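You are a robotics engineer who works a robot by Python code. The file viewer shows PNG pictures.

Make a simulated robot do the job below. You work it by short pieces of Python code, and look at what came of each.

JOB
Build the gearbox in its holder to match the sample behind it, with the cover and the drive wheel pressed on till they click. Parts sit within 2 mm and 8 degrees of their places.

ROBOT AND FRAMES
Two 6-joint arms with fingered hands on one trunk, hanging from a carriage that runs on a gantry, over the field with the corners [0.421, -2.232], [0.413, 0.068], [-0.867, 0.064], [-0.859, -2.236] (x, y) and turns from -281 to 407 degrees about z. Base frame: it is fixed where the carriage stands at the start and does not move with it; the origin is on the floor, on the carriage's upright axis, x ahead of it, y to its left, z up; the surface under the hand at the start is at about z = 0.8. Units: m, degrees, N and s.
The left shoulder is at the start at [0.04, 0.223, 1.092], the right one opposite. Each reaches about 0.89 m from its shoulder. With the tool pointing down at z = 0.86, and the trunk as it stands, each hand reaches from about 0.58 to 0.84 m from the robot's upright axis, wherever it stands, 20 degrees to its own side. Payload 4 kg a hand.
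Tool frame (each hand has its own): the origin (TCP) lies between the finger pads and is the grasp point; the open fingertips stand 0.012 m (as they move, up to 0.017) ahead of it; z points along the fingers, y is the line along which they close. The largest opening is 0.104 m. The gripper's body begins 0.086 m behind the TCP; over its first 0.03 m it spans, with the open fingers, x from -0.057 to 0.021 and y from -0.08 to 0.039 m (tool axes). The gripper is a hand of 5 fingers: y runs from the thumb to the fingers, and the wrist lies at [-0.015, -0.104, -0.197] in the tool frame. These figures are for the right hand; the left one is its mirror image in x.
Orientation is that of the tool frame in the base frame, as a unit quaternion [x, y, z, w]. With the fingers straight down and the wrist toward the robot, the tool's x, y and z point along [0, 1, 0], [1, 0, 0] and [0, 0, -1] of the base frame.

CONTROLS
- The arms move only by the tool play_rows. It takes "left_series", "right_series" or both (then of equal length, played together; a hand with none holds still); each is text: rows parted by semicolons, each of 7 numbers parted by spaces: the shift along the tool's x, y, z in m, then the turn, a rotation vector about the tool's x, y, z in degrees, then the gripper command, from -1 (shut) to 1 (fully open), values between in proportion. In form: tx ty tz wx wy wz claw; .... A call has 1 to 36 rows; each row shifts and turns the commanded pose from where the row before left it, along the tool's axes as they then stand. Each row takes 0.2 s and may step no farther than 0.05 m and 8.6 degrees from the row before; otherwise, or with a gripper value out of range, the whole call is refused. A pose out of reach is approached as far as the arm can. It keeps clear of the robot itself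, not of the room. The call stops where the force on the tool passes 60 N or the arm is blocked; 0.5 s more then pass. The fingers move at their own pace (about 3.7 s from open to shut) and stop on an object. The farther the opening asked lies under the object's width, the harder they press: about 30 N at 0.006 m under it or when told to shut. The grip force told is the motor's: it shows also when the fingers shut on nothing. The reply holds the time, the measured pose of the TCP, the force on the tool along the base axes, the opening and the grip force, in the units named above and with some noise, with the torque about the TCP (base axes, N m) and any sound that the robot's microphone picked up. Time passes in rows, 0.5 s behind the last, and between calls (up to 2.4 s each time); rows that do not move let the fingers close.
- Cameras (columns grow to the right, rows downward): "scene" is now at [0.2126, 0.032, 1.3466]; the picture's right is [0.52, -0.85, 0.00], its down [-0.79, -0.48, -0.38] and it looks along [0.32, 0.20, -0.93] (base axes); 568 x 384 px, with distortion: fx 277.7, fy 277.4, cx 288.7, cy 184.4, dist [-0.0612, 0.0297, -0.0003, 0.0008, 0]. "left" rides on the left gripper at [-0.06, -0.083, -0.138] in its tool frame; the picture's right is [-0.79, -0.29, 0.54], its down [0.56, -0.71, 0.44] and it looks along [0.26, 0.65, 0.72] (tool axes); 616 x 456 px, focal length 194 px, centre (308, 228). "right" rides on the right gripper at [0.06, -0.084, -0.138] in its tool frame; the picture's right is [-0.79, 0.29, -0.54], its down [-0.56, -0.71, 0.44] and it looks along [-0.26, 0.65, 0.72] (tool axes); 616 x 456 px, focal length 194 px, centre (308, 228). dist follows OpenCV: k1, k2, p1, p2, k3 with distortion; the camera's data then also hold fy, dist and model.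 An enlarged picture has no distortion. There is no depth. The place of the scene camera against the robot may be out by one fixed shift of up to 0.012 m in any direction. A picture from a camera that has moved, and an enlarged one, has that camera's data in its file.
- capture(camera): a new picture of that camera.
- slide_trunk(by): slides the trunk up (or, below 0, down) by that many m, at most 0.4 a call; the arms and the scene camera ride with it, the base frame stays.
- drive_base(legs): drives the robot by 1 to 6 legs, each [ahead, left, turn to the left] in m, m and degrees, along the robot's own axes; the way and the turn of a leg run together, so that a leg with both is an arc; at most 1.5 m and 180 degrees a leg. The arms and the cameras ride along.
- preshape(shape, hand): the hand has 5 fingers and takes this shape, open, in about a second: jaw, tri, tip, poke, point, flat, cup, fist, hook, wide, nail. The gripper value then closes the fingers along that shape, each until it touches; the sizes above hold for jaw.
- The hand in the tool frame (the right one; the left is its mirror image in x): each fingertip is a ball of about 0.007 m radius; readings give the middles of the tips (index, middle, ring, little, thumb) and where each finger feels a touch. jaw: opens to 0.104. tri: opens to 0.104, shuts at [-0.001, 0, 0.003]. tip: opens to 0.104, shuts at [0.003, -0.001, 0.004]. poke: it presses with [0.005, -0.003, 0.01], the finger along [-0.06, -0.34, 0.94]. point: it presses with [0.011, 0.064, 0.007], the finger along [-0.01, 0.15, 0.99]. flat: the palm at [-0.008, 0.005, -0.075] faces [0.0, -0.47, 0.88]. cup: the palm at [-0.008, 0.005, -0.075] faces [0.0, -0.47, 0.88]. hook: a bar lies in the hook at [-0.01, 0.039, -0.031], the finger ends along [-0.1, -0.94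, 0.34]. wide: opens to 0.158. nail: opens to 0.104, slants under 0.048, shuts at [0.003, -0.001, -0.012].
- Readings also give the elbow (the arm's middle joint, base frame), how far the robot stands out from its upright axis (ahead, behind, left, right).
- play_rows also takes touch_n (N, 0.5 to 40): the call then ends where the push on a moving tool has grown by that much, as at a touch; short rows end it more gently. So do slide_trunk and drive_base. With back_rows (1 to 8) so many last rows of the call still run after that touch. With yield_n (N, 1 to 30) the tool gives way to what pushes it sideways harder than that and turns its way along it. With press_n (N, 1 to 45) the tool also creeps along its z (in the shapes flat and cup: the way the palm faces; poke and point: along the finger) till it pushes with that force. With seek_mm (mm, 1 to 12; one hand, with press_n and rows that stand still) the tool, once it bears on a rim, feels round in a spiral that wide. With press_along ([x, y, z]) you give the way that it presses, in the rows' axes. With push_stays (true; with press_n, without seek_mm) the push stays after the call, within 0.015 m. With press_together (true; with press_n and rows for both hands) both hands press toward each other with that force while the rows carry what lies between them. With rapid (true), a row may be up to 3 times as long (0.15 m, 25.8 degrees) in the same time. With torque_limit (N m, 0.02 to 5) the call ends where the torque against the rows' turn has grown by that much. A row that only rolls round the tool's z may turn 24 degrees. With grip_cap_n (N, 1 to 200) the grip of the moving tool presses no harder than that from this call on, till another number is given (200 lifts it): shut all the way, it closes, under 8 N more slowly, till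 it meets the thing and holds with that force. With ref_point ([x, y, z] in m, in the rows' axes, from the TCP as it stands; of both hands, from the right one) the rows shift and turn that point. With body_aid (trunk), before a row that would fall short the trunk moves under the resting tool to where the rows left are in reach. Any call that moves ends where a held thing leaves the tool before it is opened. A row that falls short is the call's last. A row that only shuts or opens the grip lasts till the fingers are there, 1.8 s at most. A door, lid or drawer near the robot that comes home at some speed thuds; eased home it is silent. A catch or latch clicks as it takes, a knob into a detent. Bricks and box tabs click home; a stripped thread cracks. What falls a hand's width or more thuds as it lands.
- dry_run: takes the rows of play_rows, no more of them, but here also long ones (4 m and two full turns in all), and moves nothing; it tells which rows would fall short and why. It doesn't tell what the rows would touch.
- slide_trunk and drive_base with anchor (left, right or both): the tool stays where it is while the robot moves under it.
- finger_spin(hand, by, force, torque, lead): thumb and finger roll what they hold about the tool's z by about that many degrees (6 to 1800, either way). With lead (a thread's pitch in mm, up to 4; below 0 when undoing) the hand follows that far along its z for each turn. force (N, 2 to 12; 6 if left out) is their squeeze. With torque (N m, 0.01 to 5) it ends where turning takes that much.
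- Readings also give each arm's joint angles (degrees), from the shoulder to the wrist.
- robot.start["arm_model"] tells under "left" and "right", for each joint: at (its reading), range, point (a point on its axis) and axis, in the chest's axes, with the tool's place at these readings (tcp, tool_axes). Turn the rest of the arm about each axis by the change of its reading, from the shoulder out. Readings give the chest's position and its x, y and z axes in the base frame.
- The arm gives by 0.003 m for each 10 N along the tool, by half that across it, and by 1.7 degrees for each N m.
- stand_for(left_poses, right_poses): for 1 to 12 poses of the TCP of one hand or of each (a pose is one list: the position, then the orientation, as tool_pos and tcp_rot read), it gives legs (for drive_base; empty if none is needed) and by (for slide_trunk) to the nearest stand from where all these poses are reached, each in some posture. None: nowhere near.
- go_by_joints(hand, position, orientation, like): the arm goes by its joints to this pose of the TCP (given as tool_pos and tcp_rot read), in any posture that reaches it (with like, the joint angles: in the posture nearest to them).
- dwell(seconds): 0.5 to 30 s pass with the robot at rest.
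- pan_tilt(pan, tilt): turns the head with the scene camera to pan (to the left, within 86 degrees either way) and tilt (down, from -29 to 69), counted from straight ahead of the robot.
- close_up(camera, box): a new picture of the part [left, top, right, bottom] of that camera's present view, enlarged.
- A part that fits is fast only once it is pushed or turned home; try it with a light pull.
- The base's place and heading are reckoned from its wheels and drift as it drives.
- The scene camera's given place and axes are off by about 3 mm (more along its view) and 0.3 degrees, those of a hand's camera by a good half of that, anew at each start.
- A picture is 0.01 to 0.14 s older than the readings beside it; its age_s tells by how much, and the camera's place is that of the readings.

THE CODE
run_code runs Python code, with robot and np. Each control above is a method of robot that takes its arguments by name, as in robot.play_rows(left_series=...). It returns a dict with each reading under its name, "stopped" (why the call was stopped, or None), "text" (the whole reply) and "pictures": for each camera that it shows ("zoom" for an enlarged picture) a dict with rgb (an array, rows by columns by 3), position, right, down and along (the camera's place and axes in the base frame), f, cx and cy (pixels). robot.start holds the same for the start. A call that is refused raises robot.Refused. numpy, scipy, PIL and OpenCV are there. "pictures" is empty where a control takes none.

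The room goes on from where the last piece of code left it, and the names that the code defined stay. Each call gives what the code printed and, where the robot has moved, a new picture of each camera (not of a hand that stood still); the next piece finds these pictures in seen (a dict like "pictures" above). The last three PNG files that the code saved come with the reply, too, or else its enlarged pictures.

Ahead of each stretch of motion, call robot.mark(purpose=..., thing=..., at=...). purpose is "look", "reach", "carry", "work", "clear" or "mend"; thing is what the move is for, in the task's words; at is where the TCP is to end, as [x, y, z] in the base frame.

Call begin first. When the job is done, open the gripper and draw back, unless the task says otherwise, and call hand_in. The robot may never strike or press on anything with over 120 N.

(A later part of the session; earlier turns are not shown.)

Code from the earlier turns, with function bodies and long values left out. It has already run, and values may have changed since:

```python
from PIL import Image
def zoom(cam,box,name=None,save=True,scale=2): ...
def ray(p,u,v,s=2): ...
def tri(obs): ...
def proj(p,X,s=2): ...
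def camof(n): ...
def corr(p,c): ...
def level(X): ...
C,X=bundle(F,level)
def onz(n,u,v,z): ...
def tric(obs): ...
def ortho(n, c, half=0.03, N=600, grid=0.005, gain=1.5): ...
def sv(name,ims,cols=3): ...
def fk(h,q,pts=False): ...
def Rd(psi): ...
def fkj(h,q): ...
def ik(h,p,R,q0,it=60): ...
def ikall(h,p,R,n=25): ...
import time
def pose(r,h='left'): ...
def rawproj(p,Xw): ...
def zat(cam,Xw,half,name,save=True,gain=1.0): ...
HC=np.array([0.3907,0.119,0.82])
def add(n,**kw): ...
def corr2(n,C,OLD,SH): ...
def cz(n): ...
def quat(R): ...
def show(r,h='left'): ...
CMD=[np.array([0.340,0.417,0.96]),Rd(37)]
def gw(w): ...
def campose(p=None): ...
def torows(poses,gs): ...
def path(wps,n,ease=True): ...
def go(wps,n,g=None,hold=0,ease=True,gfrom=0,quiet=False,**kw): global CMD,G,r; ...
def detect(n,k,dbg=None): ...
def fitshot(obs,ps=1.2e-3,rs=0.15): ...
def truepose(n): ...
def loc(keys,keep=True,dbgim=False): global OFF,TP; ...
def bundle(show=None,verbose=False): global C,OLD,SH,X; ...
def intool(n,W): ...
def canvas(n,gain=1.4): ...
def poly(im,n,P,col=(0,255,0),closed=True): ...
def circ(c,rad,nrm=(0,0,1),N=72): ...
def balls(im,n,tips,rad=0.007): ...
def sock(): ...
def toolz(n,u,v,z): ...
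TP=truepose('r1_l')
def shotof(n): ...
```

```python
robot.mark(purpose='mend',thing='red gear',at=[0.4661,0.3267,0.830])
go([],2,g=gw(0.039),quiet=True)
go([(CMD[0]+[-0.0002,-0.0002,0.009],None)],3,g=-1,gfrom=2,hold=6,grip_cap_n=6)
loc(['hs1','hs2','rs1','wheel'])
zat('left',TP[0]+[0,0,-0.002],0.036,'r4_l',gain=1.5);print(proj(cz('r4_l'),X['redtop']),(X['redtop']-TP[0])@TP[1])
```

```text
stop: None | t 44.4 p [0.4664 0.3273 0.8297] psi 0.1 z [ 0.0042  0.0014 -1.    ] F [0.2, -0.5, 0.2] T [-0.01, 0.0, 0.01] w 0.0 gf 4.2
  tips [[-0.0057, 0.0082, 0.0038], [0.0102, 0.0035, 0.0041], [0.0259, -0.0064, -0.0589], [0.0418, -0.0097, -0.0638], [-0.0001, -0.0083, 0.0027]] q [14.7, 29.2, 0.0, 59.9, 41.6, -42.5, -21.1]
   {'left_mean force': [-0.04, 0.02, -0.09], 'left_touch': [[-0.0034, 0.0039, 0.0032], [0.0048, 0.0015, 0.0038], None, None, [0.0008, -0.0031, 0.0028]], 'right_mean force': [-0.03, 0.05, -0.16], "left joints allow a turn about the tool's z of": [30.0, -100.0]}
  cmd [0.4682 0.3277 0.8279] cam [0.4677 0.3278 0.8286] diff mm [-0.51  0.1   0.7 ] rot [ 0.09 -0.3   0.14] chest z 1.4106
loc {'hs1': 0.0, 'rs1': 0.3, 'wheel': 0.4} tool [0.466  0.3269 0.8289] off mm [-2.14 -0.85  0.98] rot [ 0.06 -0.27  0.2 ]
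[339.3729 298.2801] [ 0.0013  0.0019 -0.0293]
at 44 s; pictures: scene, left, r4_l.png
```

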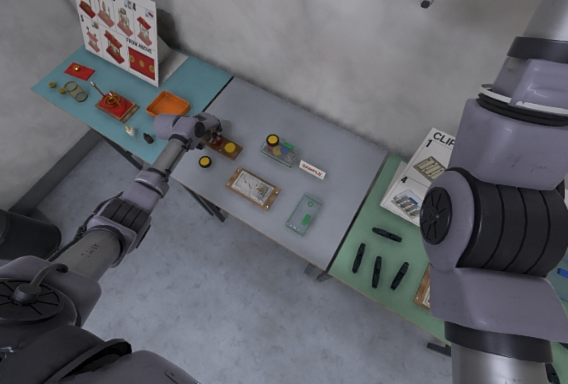

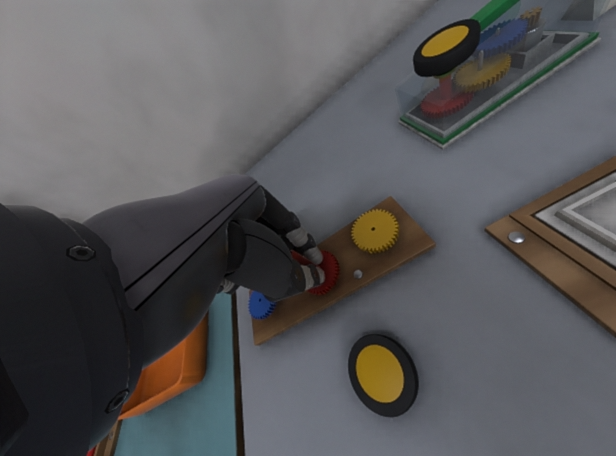

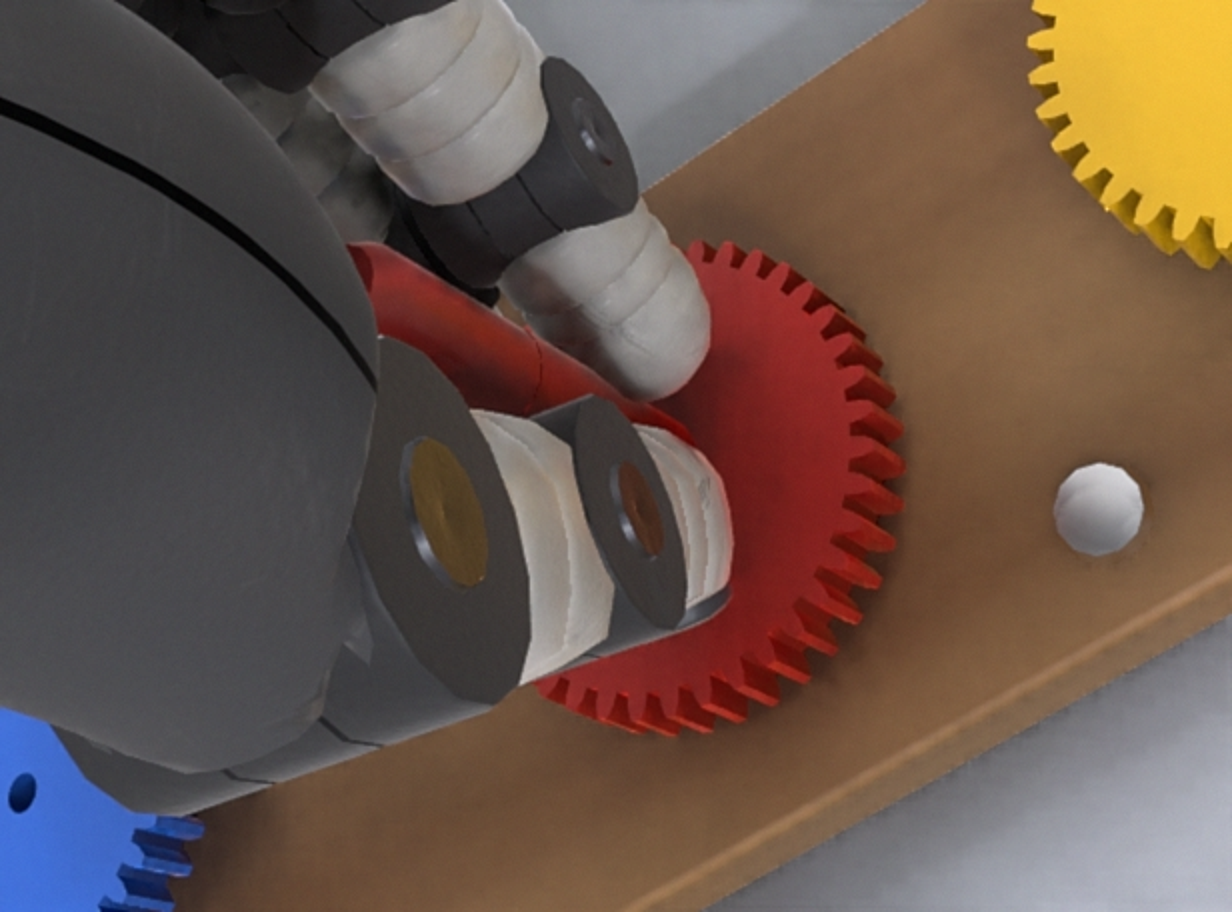

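```python
RT=(X['redtop']-TP[0])@TP[1]; RA=np.array([0,0,-1.])@TP[1]
Pt=X['pin1']+[-0.0019,-0.0013,0.0207+0.004];OFF=np.array([0.0,-0.0004,0.001])
robot.mark(purpose='carry',thing='red gear',at=[Pt[0],Pt[1],0.838])
p=CMD[0]
go([(p+[0,0,0.015],None),(p+[0,0,0.035],None),([0.455,0.295,0.888],0),([0.397,0.163,0.892],0),(Pt-OFF+[0,0,0.008],0),(Pt-OFF,0)],20,hold=2)
loc(['hs1','hs2','hs3','hs4','rs1','wheel','cring'])
zat('left',TP[0]+[0,0,-0.002],0.036,'r5_l',gain=1.5)
zat('scene',TP[0]+[0,0,-0.015],0.036,'r5_s',gain=1.3);zat('right',TP[0]+[0,0,-0.015],0.036,'r5_r')
```

```text
stop: None | t 48.9 p [0.3892 0.1455 0.8705] psi 0.1 z [ 0.0042  0.0014 -1.    ] F [0.4, 0.0, -1.2] T [-0.02, 0.02, 0.0] w 0.0 gf 3.7
  tips [[-0.0057, 0.0082, 0.0038], [0.0102, 0.0035, 0.0041], [0.0271, -0.0063, -0.0629], [0.0431, -0.0077, -0.0687], [-0.0017, -0.0087, 0.0032]] q [-8.4, 13.3, 0.0, 102.3, 11.0, -56.3, 3.5]
   {'left_mean force': [-0.27, -0.44, 0.0], 'left_touch': [[-0.0039, 0.0038, 0.0039], [0.0054, 0.0025, 0.0042], None, None, [0.0009, -0.0027, 0.0033]], 'right_mean force': [-0.15, 0.08, -0.18], "left joints allow a turn about the tool's z of": [130.0, -150.0]}
  cmd [0.3899 0.1469 0.8708] cam [0.3903 0.1446 0.8715] diff mm [ 0.43 -2.33  0.77] rot [ 0.16 -0.33  0.17] chest z 1.4106
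loc {'hs2': 1.2, 'hs3': 0.9, 'hs4': 0.4, 'wheel': 0.7, 'cring': 0.6} tool [0.3891 0.1454 0.871 ] off mm [-0.75 -1.51  0.17] rot [ 0.15 -0.3   0.16]
at 49 s; pictures: scene, left, r5_l.png, r5_s.png, r5_r.png
```

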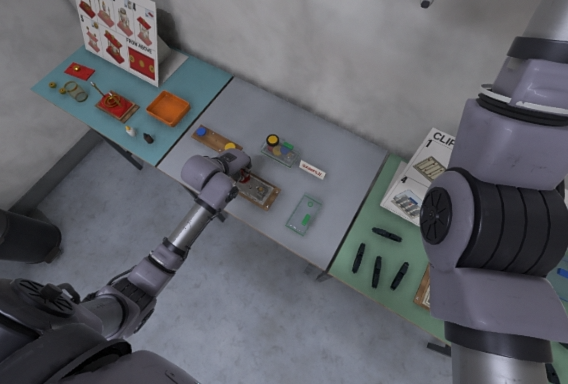

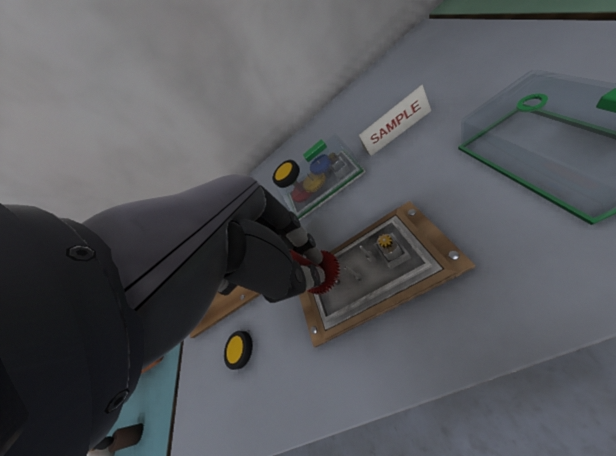

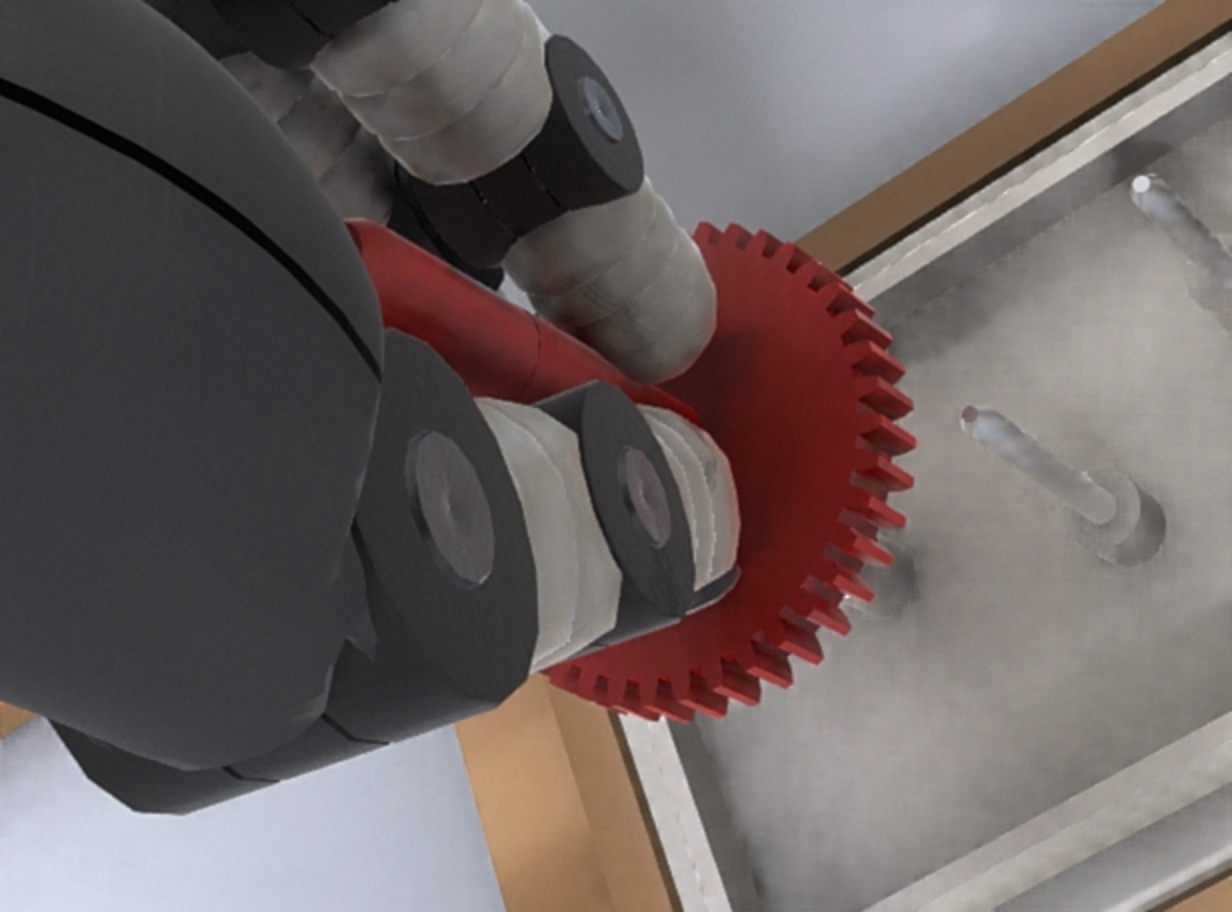

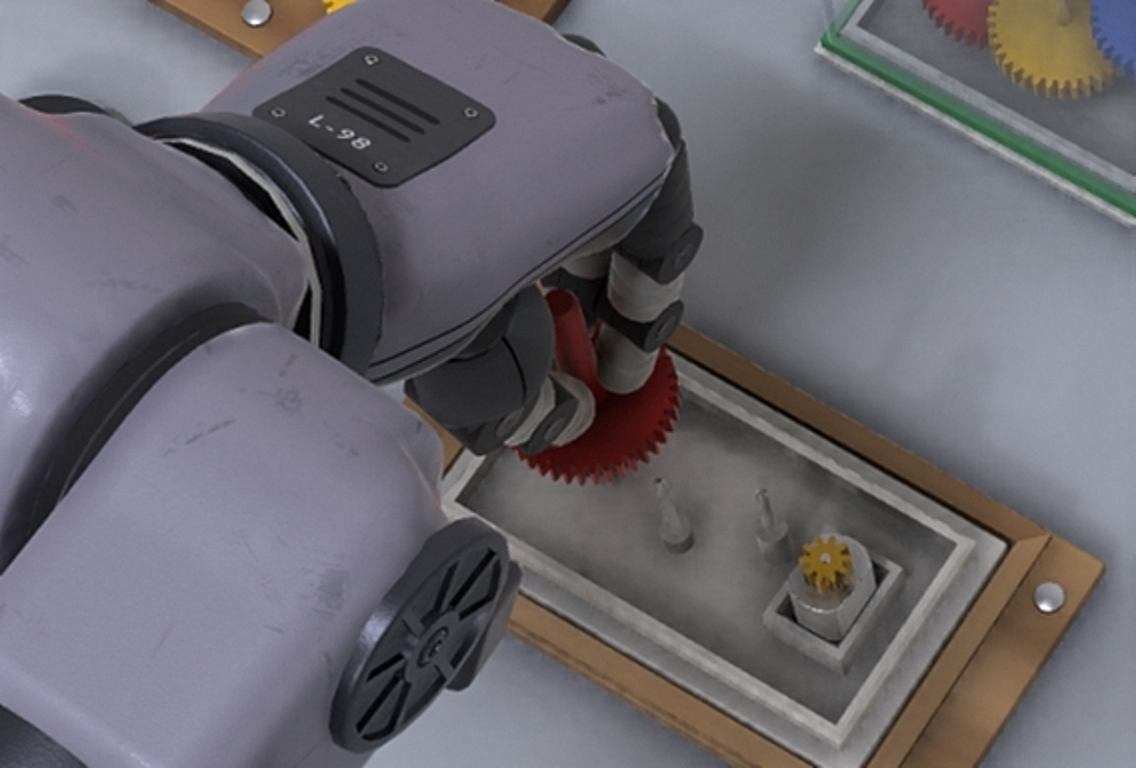

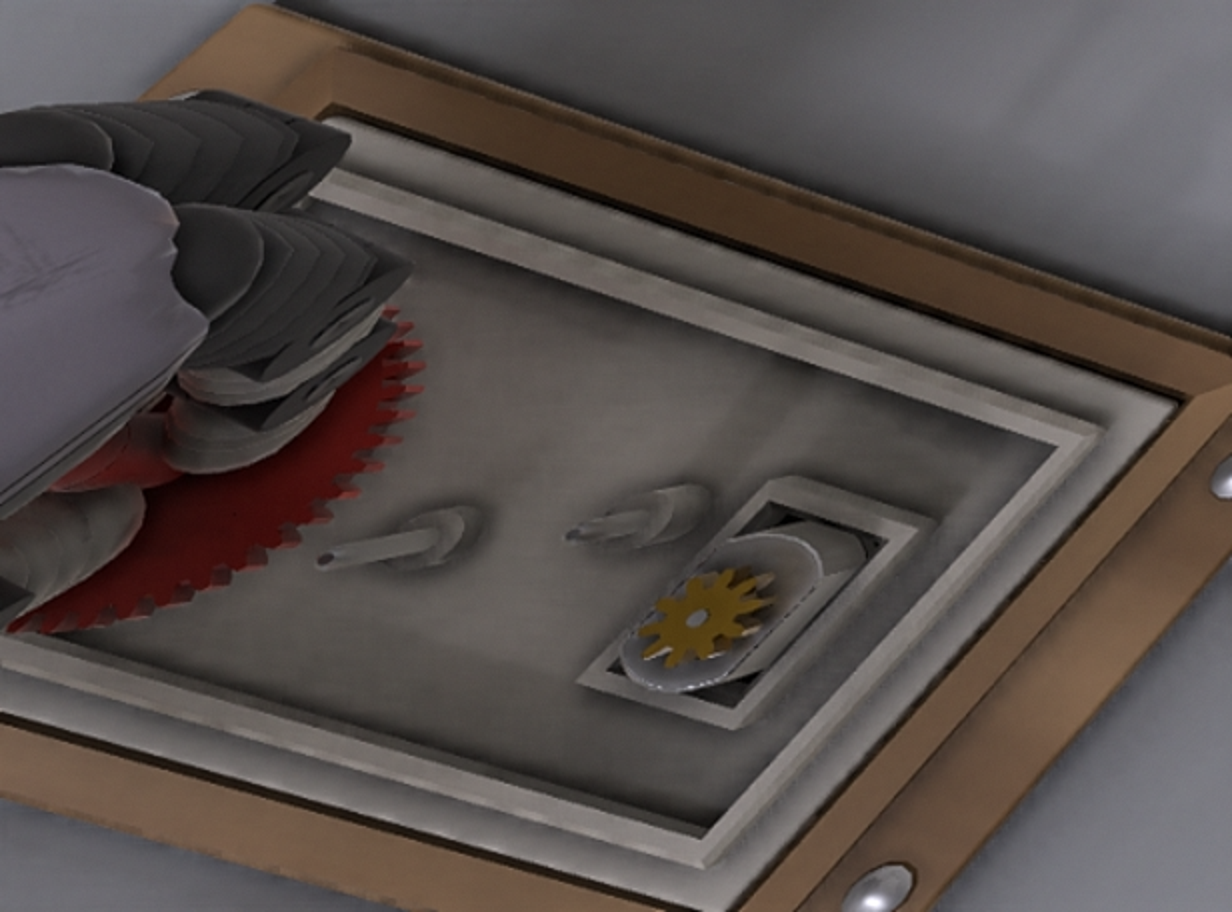

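```python
print([proj(cz('r5_l'),X[k]) for k in ('pin2','pin3')])
add('r5_l',pin2=(969.5,414),pin3=(1141,183.5))
add('r5_r',pin2=(325,560),pin3=(573,536),wi3=(702,837),wi4=(1058,446),hs4=(880,891),motin=(697,618))
add('r5_s',hs3=(1049,597),rs1=(256,12),motin=(825,558),pin2=(660,481),pin3=(761,492),wi3=(837,724),wi4=(956,544))
t0=time.time()
bundle(['blue','yellow','redtop','wheel','hs1','hs2','hs3','hs4','pin1','pin2','pin3','motin']);print(time.time()-t0)
p4,R4=truepose('r4_l');RT=(X['redtop']-p4)@R4;RA=np.array([0,0,-1.])@R4
p5,R5=truepose('r5_l')
ims=[]
for n,(p_,R_) in (('r4_l',(p4,R4)),('r5_l',(p5,R5)),('r5_r',(p5,R5))):
    im=canvas(n,1.8)
    for dz,rad,col in ((0.0437,0.021,(0,255,0)),(0.0497,0.021,(0,255,255)),(0,0.0033,(0,255,0))):
        poly(im,n,circ(p_+R_@(RT+dz*RA),rad,R_@RA),col)
    Image.fromarray(im).save(n+'o.png')
for a,b in (((904,467),(915,444)),((863,620),(874,597)),((744,720),(758,700)),((727,241),(735,224))): print(toolz('r4_l',*a,0.0204),toolz('r5_l',*b,0.0204))
B=p5+R5@(RT+0.0497*RA);print('mouth',B,'pin',X['pin1'],(X['pin1']-B)*1000)
```

```text
[array([968.4076, 412.6764]), array([1138.7636,  182.6727])]
scene [-5.8442 -1.1811 -1.5505] [ 0.1644  0.21   -0.0464]
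left [ 1.157  -0.2454 -3.0159] [-0.1888 -0.0308 -0.0253]
right [0.2832 0.0819 0.2122] [-0.0249  0.0926  0.0277]
old [-0.0004 -0.0002 -0.0002] cost 89.0171861652235
blue [0.4679 0.3924 0.8258] [0.5, 0.3, 0.6, 0.3, 0.8, 0.5, 0.3]
yellow [0.4686 0.2644 0.8236] [0.9, 0.8, 0.5, 0.2, 0.7, 0.5, 0.1, 0.6, 1.9]
redtop [0.468  0.3282 0.8587] [1.5, 1.4, 1.0, 0.6, 1.6, 0.7, 1.4, 0.8]
wheel [0.3827 0.3136 0.8126] [0.8, 1.7, 0.6, 1.4, 1.6, 2.6, 0.3, 2.1, 0.1, 0.9, 0.2, 0.4, 0.4, 0.4, 0.6, 0.3]
hs1 [0.418  0.1961 0.8074] [0.3, 1.1, 1.7, 1.1, 1.3, 0.6, 1.3, 0.7, 0.6, 0.7, 1.3, 3.1, 0.8, 0.2, 0.6, 0.6, 0.6, 0.4]
hs2 [0.36   0.1958 0.8074] [0.6, 0.8, 0.8, 0.4, 1.1, 0.2, 0.3, 0.7, 1.2]
hs3 [0.4188 0.0402 0.8075] [0.8, 0.3, 1.1, 1.0, 0.7, 0.7, 1.1, 0.8, 1.3, 0.2]
hs4 [0.3609 0.0398 0.8074] [1.5, 0.7, 2.2, 2.0, 0.2, 0.8, 0.9, 1.0, 1.7, 0.5, 2.3]
pin1 [0.3921 0.1479 0.8476] [0.4, 1.2, 0.9, 0.7, 0.7, 0.8]
pin2 [0.3842 0.1232 0.8476] [0.9, 1.4, 0.8, 0.6, 1.1, 0.6, 0.6, 0.3, 1.0]
pin3 [0.394  0.1013 0.8476] [0.5, 1.1, 1.9, 0.6, 1.1, 0.5, 0.8, 1.4, 0.6]
motin [0.3892 0.081  0.8438] [0.3, 0.4, 0.3, 0.2]
2.3524365425109863
[-0.0176 -0.0074  0.0204] [-0.018  -0.007   0.0204]
[-0.009  -0.0169  0.0204] [-0.0095 -0.0165  0.0204]
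[ 0.0038 -0.0192  0.0204] [ 0.0031 -0.019   0.0204]
[-0.0114  0.0209  0.0204] [-0.0114  0.0207  0.0204]
mouth [0.3913 0.1469 0.8509] pin [0.3921 0.1479 0.8476] [ 0.7874  1.0324 -3.334 ]
at 49 s; pictures: r4_lo.png, r5_lo.png, r5_ro.png
```

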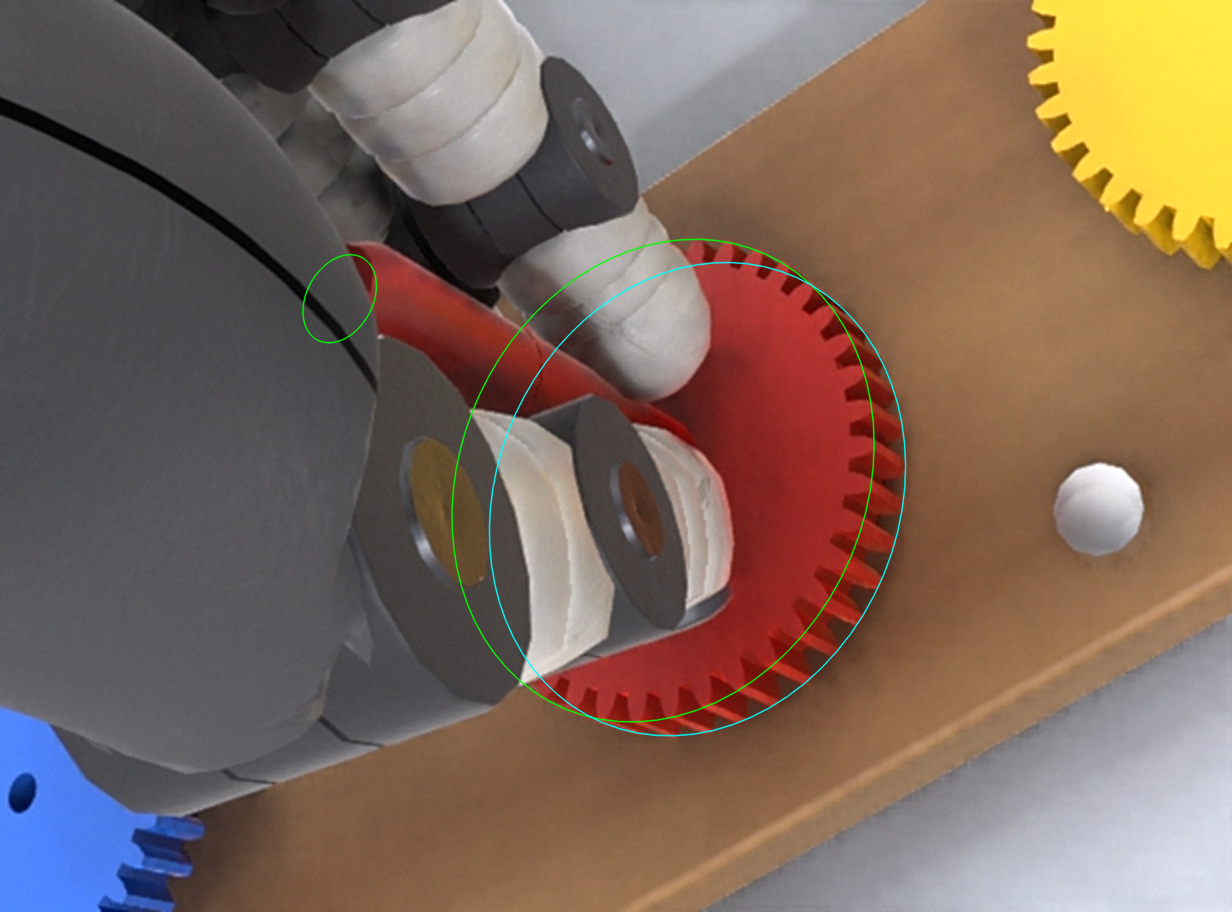

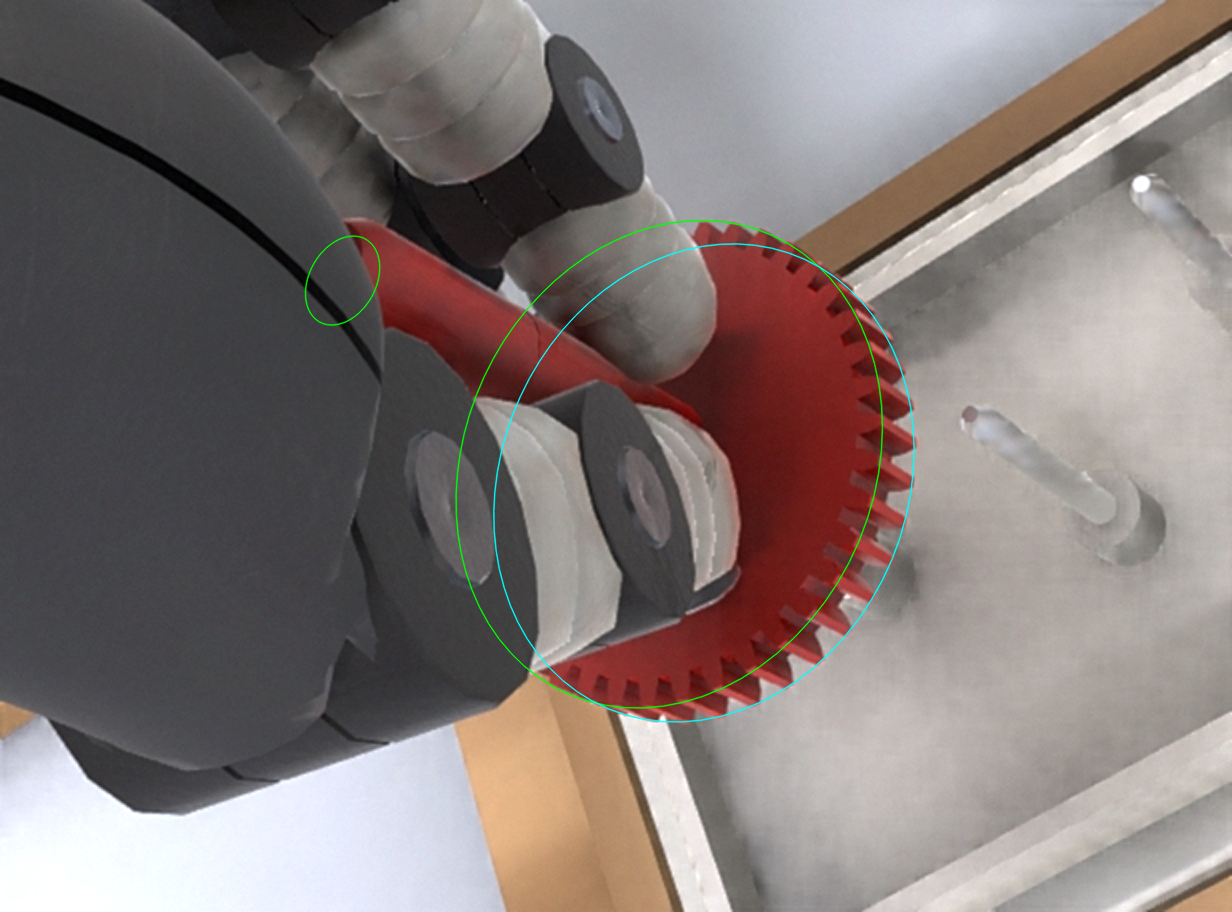

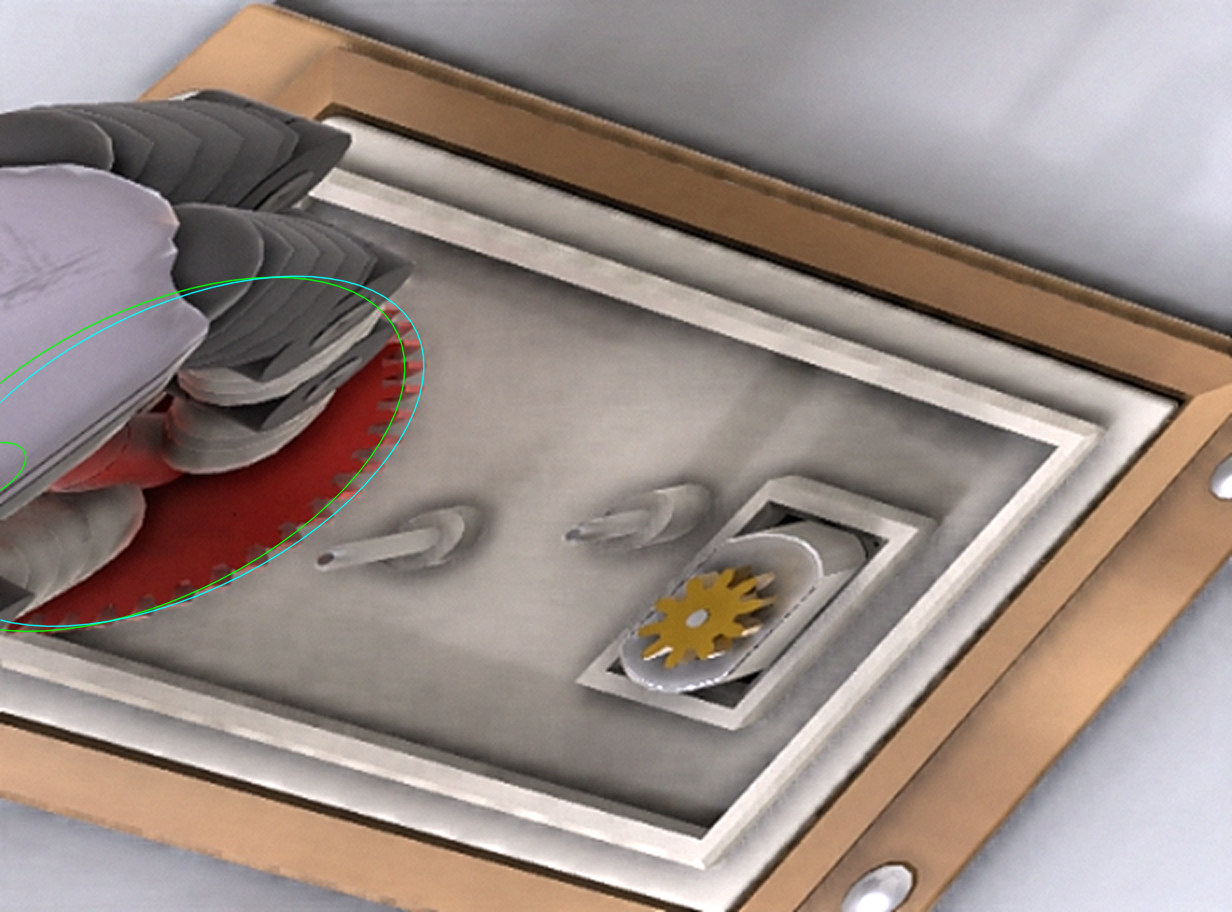

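```python
def loc2(keys=('hs1','hs2','hs3','hs4','wheel','cring')):
    loc(list(keys),keep=False)
go([(CMD[0]+[0.00085,0.0011,-0.0024],None)],2,hold=1)
loc2()
B=TP[0]+TP[1]@(RT+0.0497*RA);e=X['pin1']-B;print(e*1000)
zat('left',TP[0]+[0,0,-0.002],0.036,'r6_l',gain=1.5);print([proj(cz('r6_l'),X[k]) for k in ('pin2','pin3')])
```

```text
stop: None | t 49.6 p [0.3899 0.1464 0.8669] psi 0.1 z [ 0.0042  0.0014 -1.    ] F [-0.3, -0.3, -0.7] T [0.01, 0.02, 0.02] w 0.0 gf 3.6
  tips [[-0.0057, 0.0082, 0.0038], [0.0102, 0.0035, 0.0041], [0.0271, -0.0063, -0.0629], [0.0431, -0.0077, -0.0687], [-0.0017, -0.0087, 0.0032]] q [-8.2, 13.3, 0.0, 101.6, 11.1, -55.9, 3.3]
   {'left_touch': [[-0.0029, 0.004, 0.0043], [0.0043, 0.0013, 0.005], None, None, [0.0005, -0.0033, 0.0028]], "left joints allow a turn about the tool's z of": [130.0, -150.0]}
  cmd [0.3907 0.148  0.8684] cam [0.39   0.1457 0.8681] diff mm [-0.75 -2.3  -0.25] rot [ 0.08 -0.24  0.17] chest z 1.4106
loc {'hs2': 0.6, 'hs3': 0.7, 'hs4': 0.3, 'wheel': 0.5, 'cring': 0.3} tool [0.3903 0.1464 0.8689] off mm [-0.43 -1.63  0.53] rot [ 0.15 -0.27  0.16]
[ 0.0738  0.2355 -0.9315]
[array([991.3568, 429.6257]), array([1164.6124,  196.4369])]
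at 50 s; pictures: scene, r6_l.png
```

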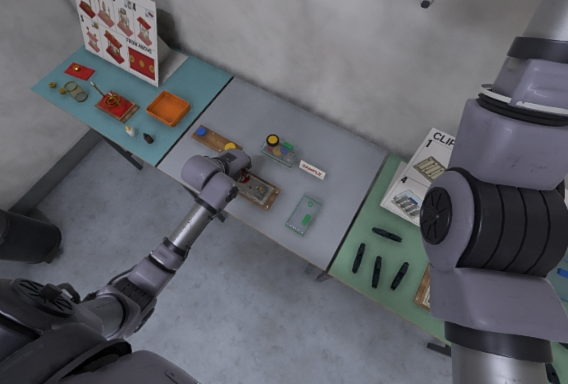

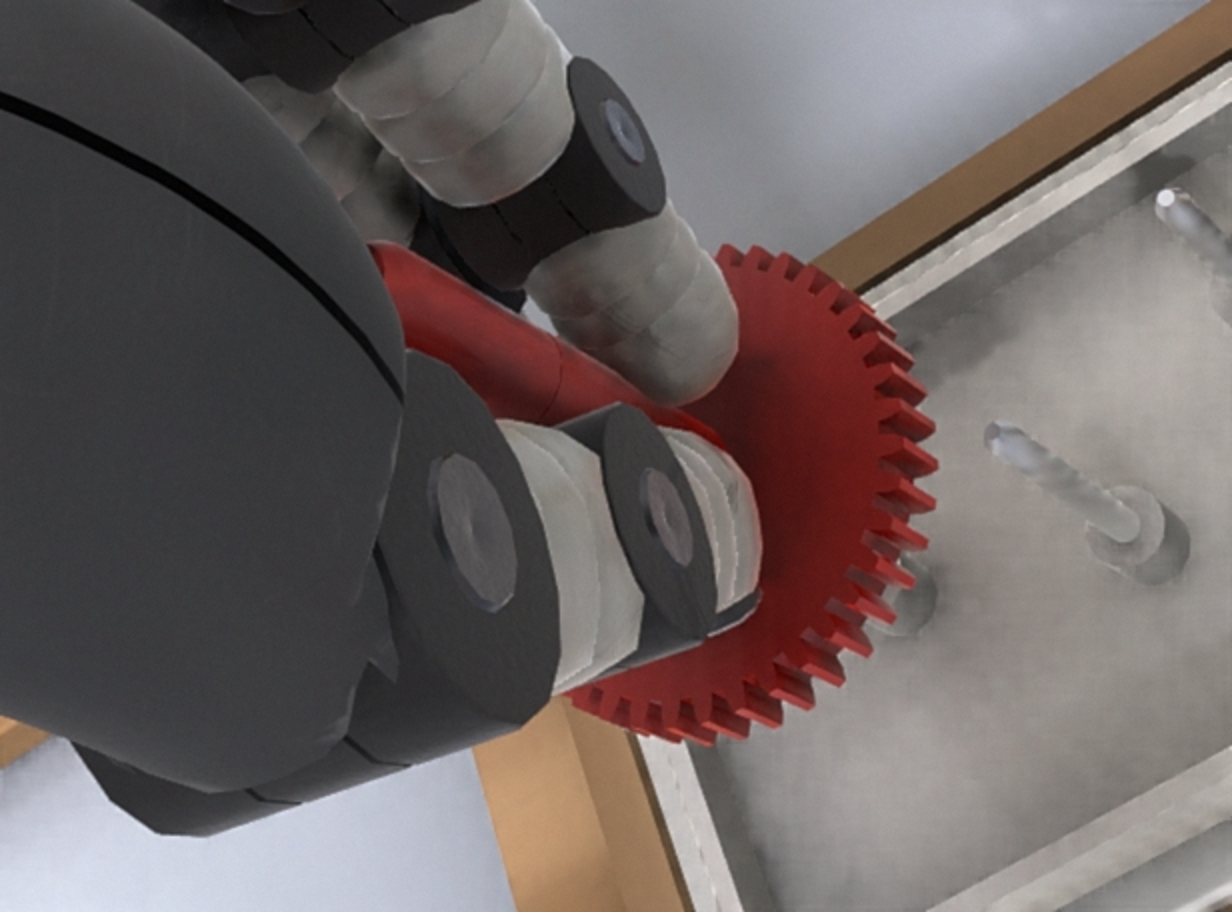

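```python
p=CMD[0]+[0,0.00015,0];z0=p[2]
go([(p-[0,0,0.002],None),(p-[0,0,0.0313],None)],12,hold=1,touch_n=3)
loc2()
B=TP[0]+TP[1]@(RT+0.0497*RA);print(B,(X['pin1']-B)*1000)
zat('left',TP[0]+[0,0,-0.002],0.036,'r7_l',False)
im=canvas('r7_l',1.6)
for dz,rad,col in ((0.0437,0.021,(0,255,0)),(0.0497,0.021,(0,255,255)),(0,0.0033,(0,255,0))): poly(im,'r7_l',circ(TP[0]+TP[1]@(RT+dz*RA),rad,TP[1]@RA),col)
Image.fromarray(im).save('o1.png')
```

```text
stop: None | t 52.4 p [0.3899 0.1473 0.8381] psi 0.1 z [ 0.0042  0.0014 -1.    ] F [-0.1, 0.0, 1.1] T [-0.02, -0.04, -0.01] w 0.0 gf 3.5
  tips [[-0.0056, 0.0071, 0.0043], [0.0099, 0.0042, 0.0047], [0.0271, -0.0063, -0.0629], [0.0431, -0.0077, -0.0687], [0.0004, -0.0084, 0.0026]] q [-7.5, 12.0, 0.0, 95.7, 10.9, -50.8, 1.6]
   {'left_touch': [[-0.003, 0.0041, 0.004], [0.0046, 0.0019, 0.0052], None, None, [0.001, -0.0032, 0.0033]], "left joints allow a turn about the tool's z of": [160.0, -170.0]}
  cmd [0.3907 0.1482 0.8371] cam [0.3904 0.1462 0.838 ] diff mm [-0.37 -1.95  0.95] rot [ 0.02 -0.22  0.13] chest z 1.4106
loc {'hs2': 1.0, 'hs3': 0.5, 'hs4': 0.2, 'wheel': 0.8, 'cring': 0.3} tool [0.3909 0.1466 0.8386] off mm [ 0.14 -1.57  1.49] rot [ 0.16 -0.26  0.15]
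[0.3926 0.1479 0.8182] [-0.4949  0.0228 29.4069]
at 52 s; pictures: scene, left, o1.png
```

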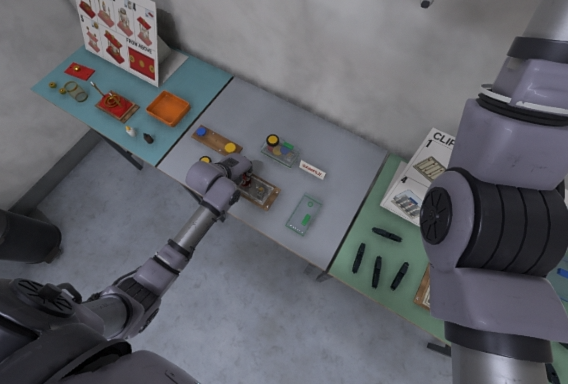

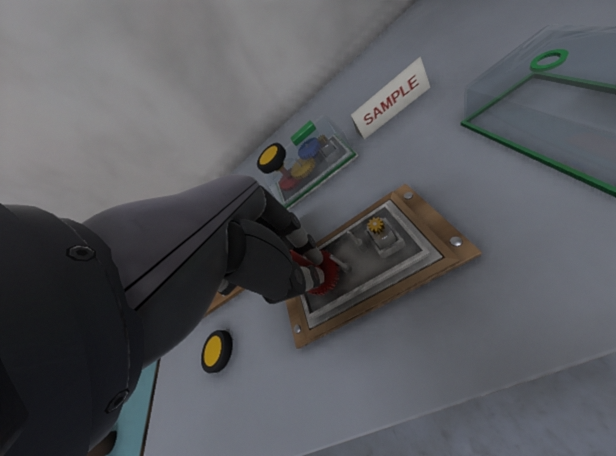

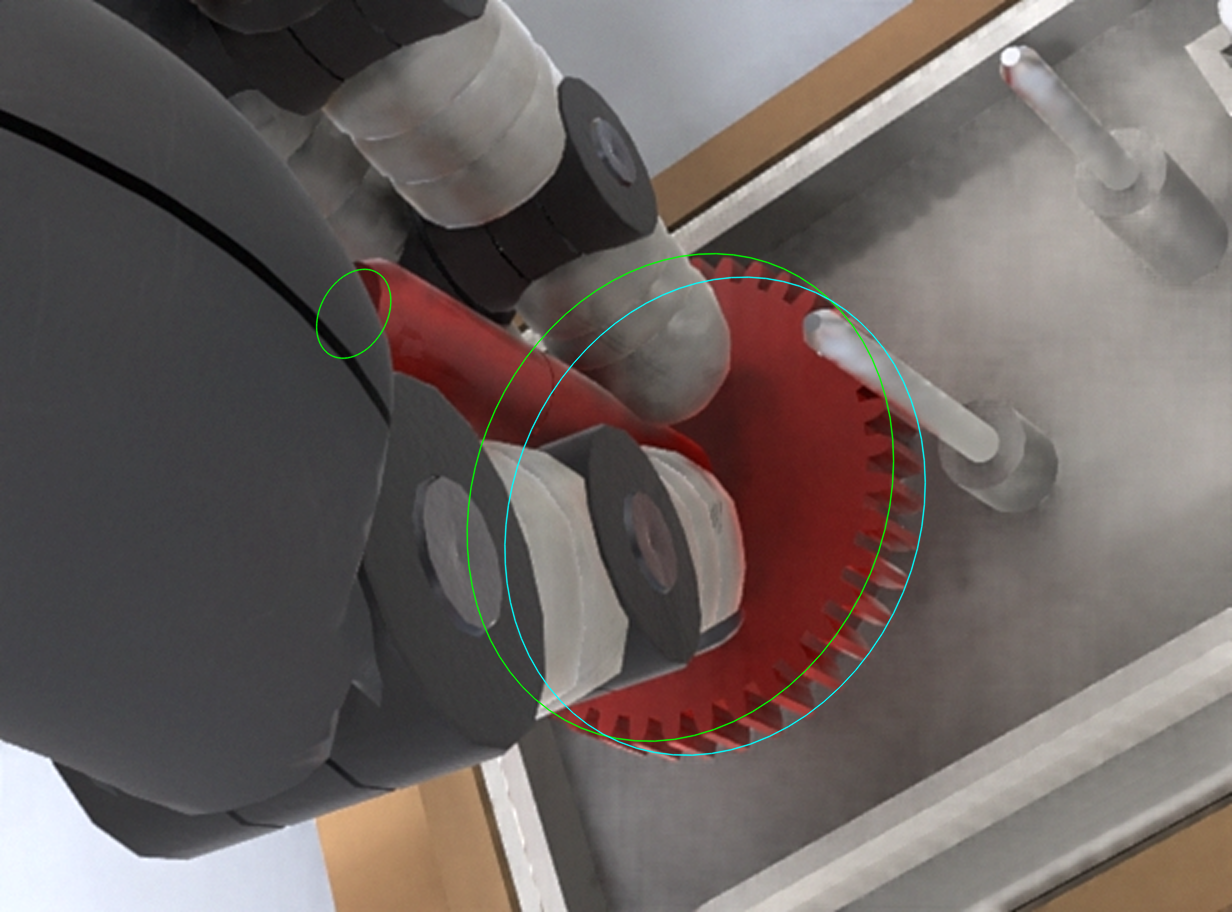

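```python
add('r7_l',pin2=(814,324),pin3=(1011,57))
robot.mark(purpose='clear',thing='red gear',at=[0.3907,0.147,0.885])
go([],2,g=gw(0.046),quiet=True)
PSI=-13
Pg=X['yellow']+[0,0,-0.0024]-Rd(PSI)@[0.0014,0.0012,0.0035];print(Pg)
robot.mark(purpose='reach',thing='yellow gear',at=Pg.tolist())
OFF=np.array([-0.001,-0.0012,0.0011]);p=CMD[0]
go([(p+[0,0,0.04],None),([0.41,0.18,0.892],-3),(Pg-OFF+[-0.008,-0.012,0.05],PSI),(Pg-OFF+[0,0,0.016],PSI)],14,hold=1)
loc(['hs1','hs2','hs3','hs4','rs1','rs2','wheel','blue'])
zat('left',X['yellow'],0.036,'y2_l',gain=1.3);print(proj(cz('y2_l'),X['yellow']))
zat('left',[0.39,0.13,0.84],0.08,'h4_l',gain=1.3)
zat('right',HC,0.04,'h4_r')
```

```text
[0.4671 0.2633 0.8247]
stop: None | t 57.7 p [0.4656 0.2642 0.8417] psi -12.9 z [ 0.0056 -0.0006 -1.    ] F [-0.5, -0.4, -0.5] T [-0.03, -0.02, -0.01] w 0.0443 gf 0.1
  tips [[-0.0078, 0.0301, 0.0034], [0.0108, 0.0303, 0.0043], [0.0261, -0.0077, -0.0563], [0.0418, -0.0094, -0.0616], [0.0003, -0.0314, 0.0039]] q [11.5, 27.0, 0.0, 70.2, 43.6, -49.8, -28.9]
   {"left joints allow a turn about the tool's z of": [40.0, -130.0]}
  cmd [0.4681 0.2645 0.8396] cam [0.4666 0.2637 0.8419] diff mm [-1.45 -0.8   2.21] rot [ 0.02 -0.38  0.08] chest z 1.4106
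loc {'hs1': 0.3, 'hs2': 0.0, 'hs3': 0.4, 'rs2': 0.4, 'wheel': 0.5, 'blue': 0.7} tool [0.4671 0.2642 0.8421] off mm [-0.99 -0.27  2.44] rot [ 0.06 -0.36  0.18]
[611.5519 440.5007]
at 58 s; pictures: scene, left, y2_l.png, h4_l.png, h4_r.png
```

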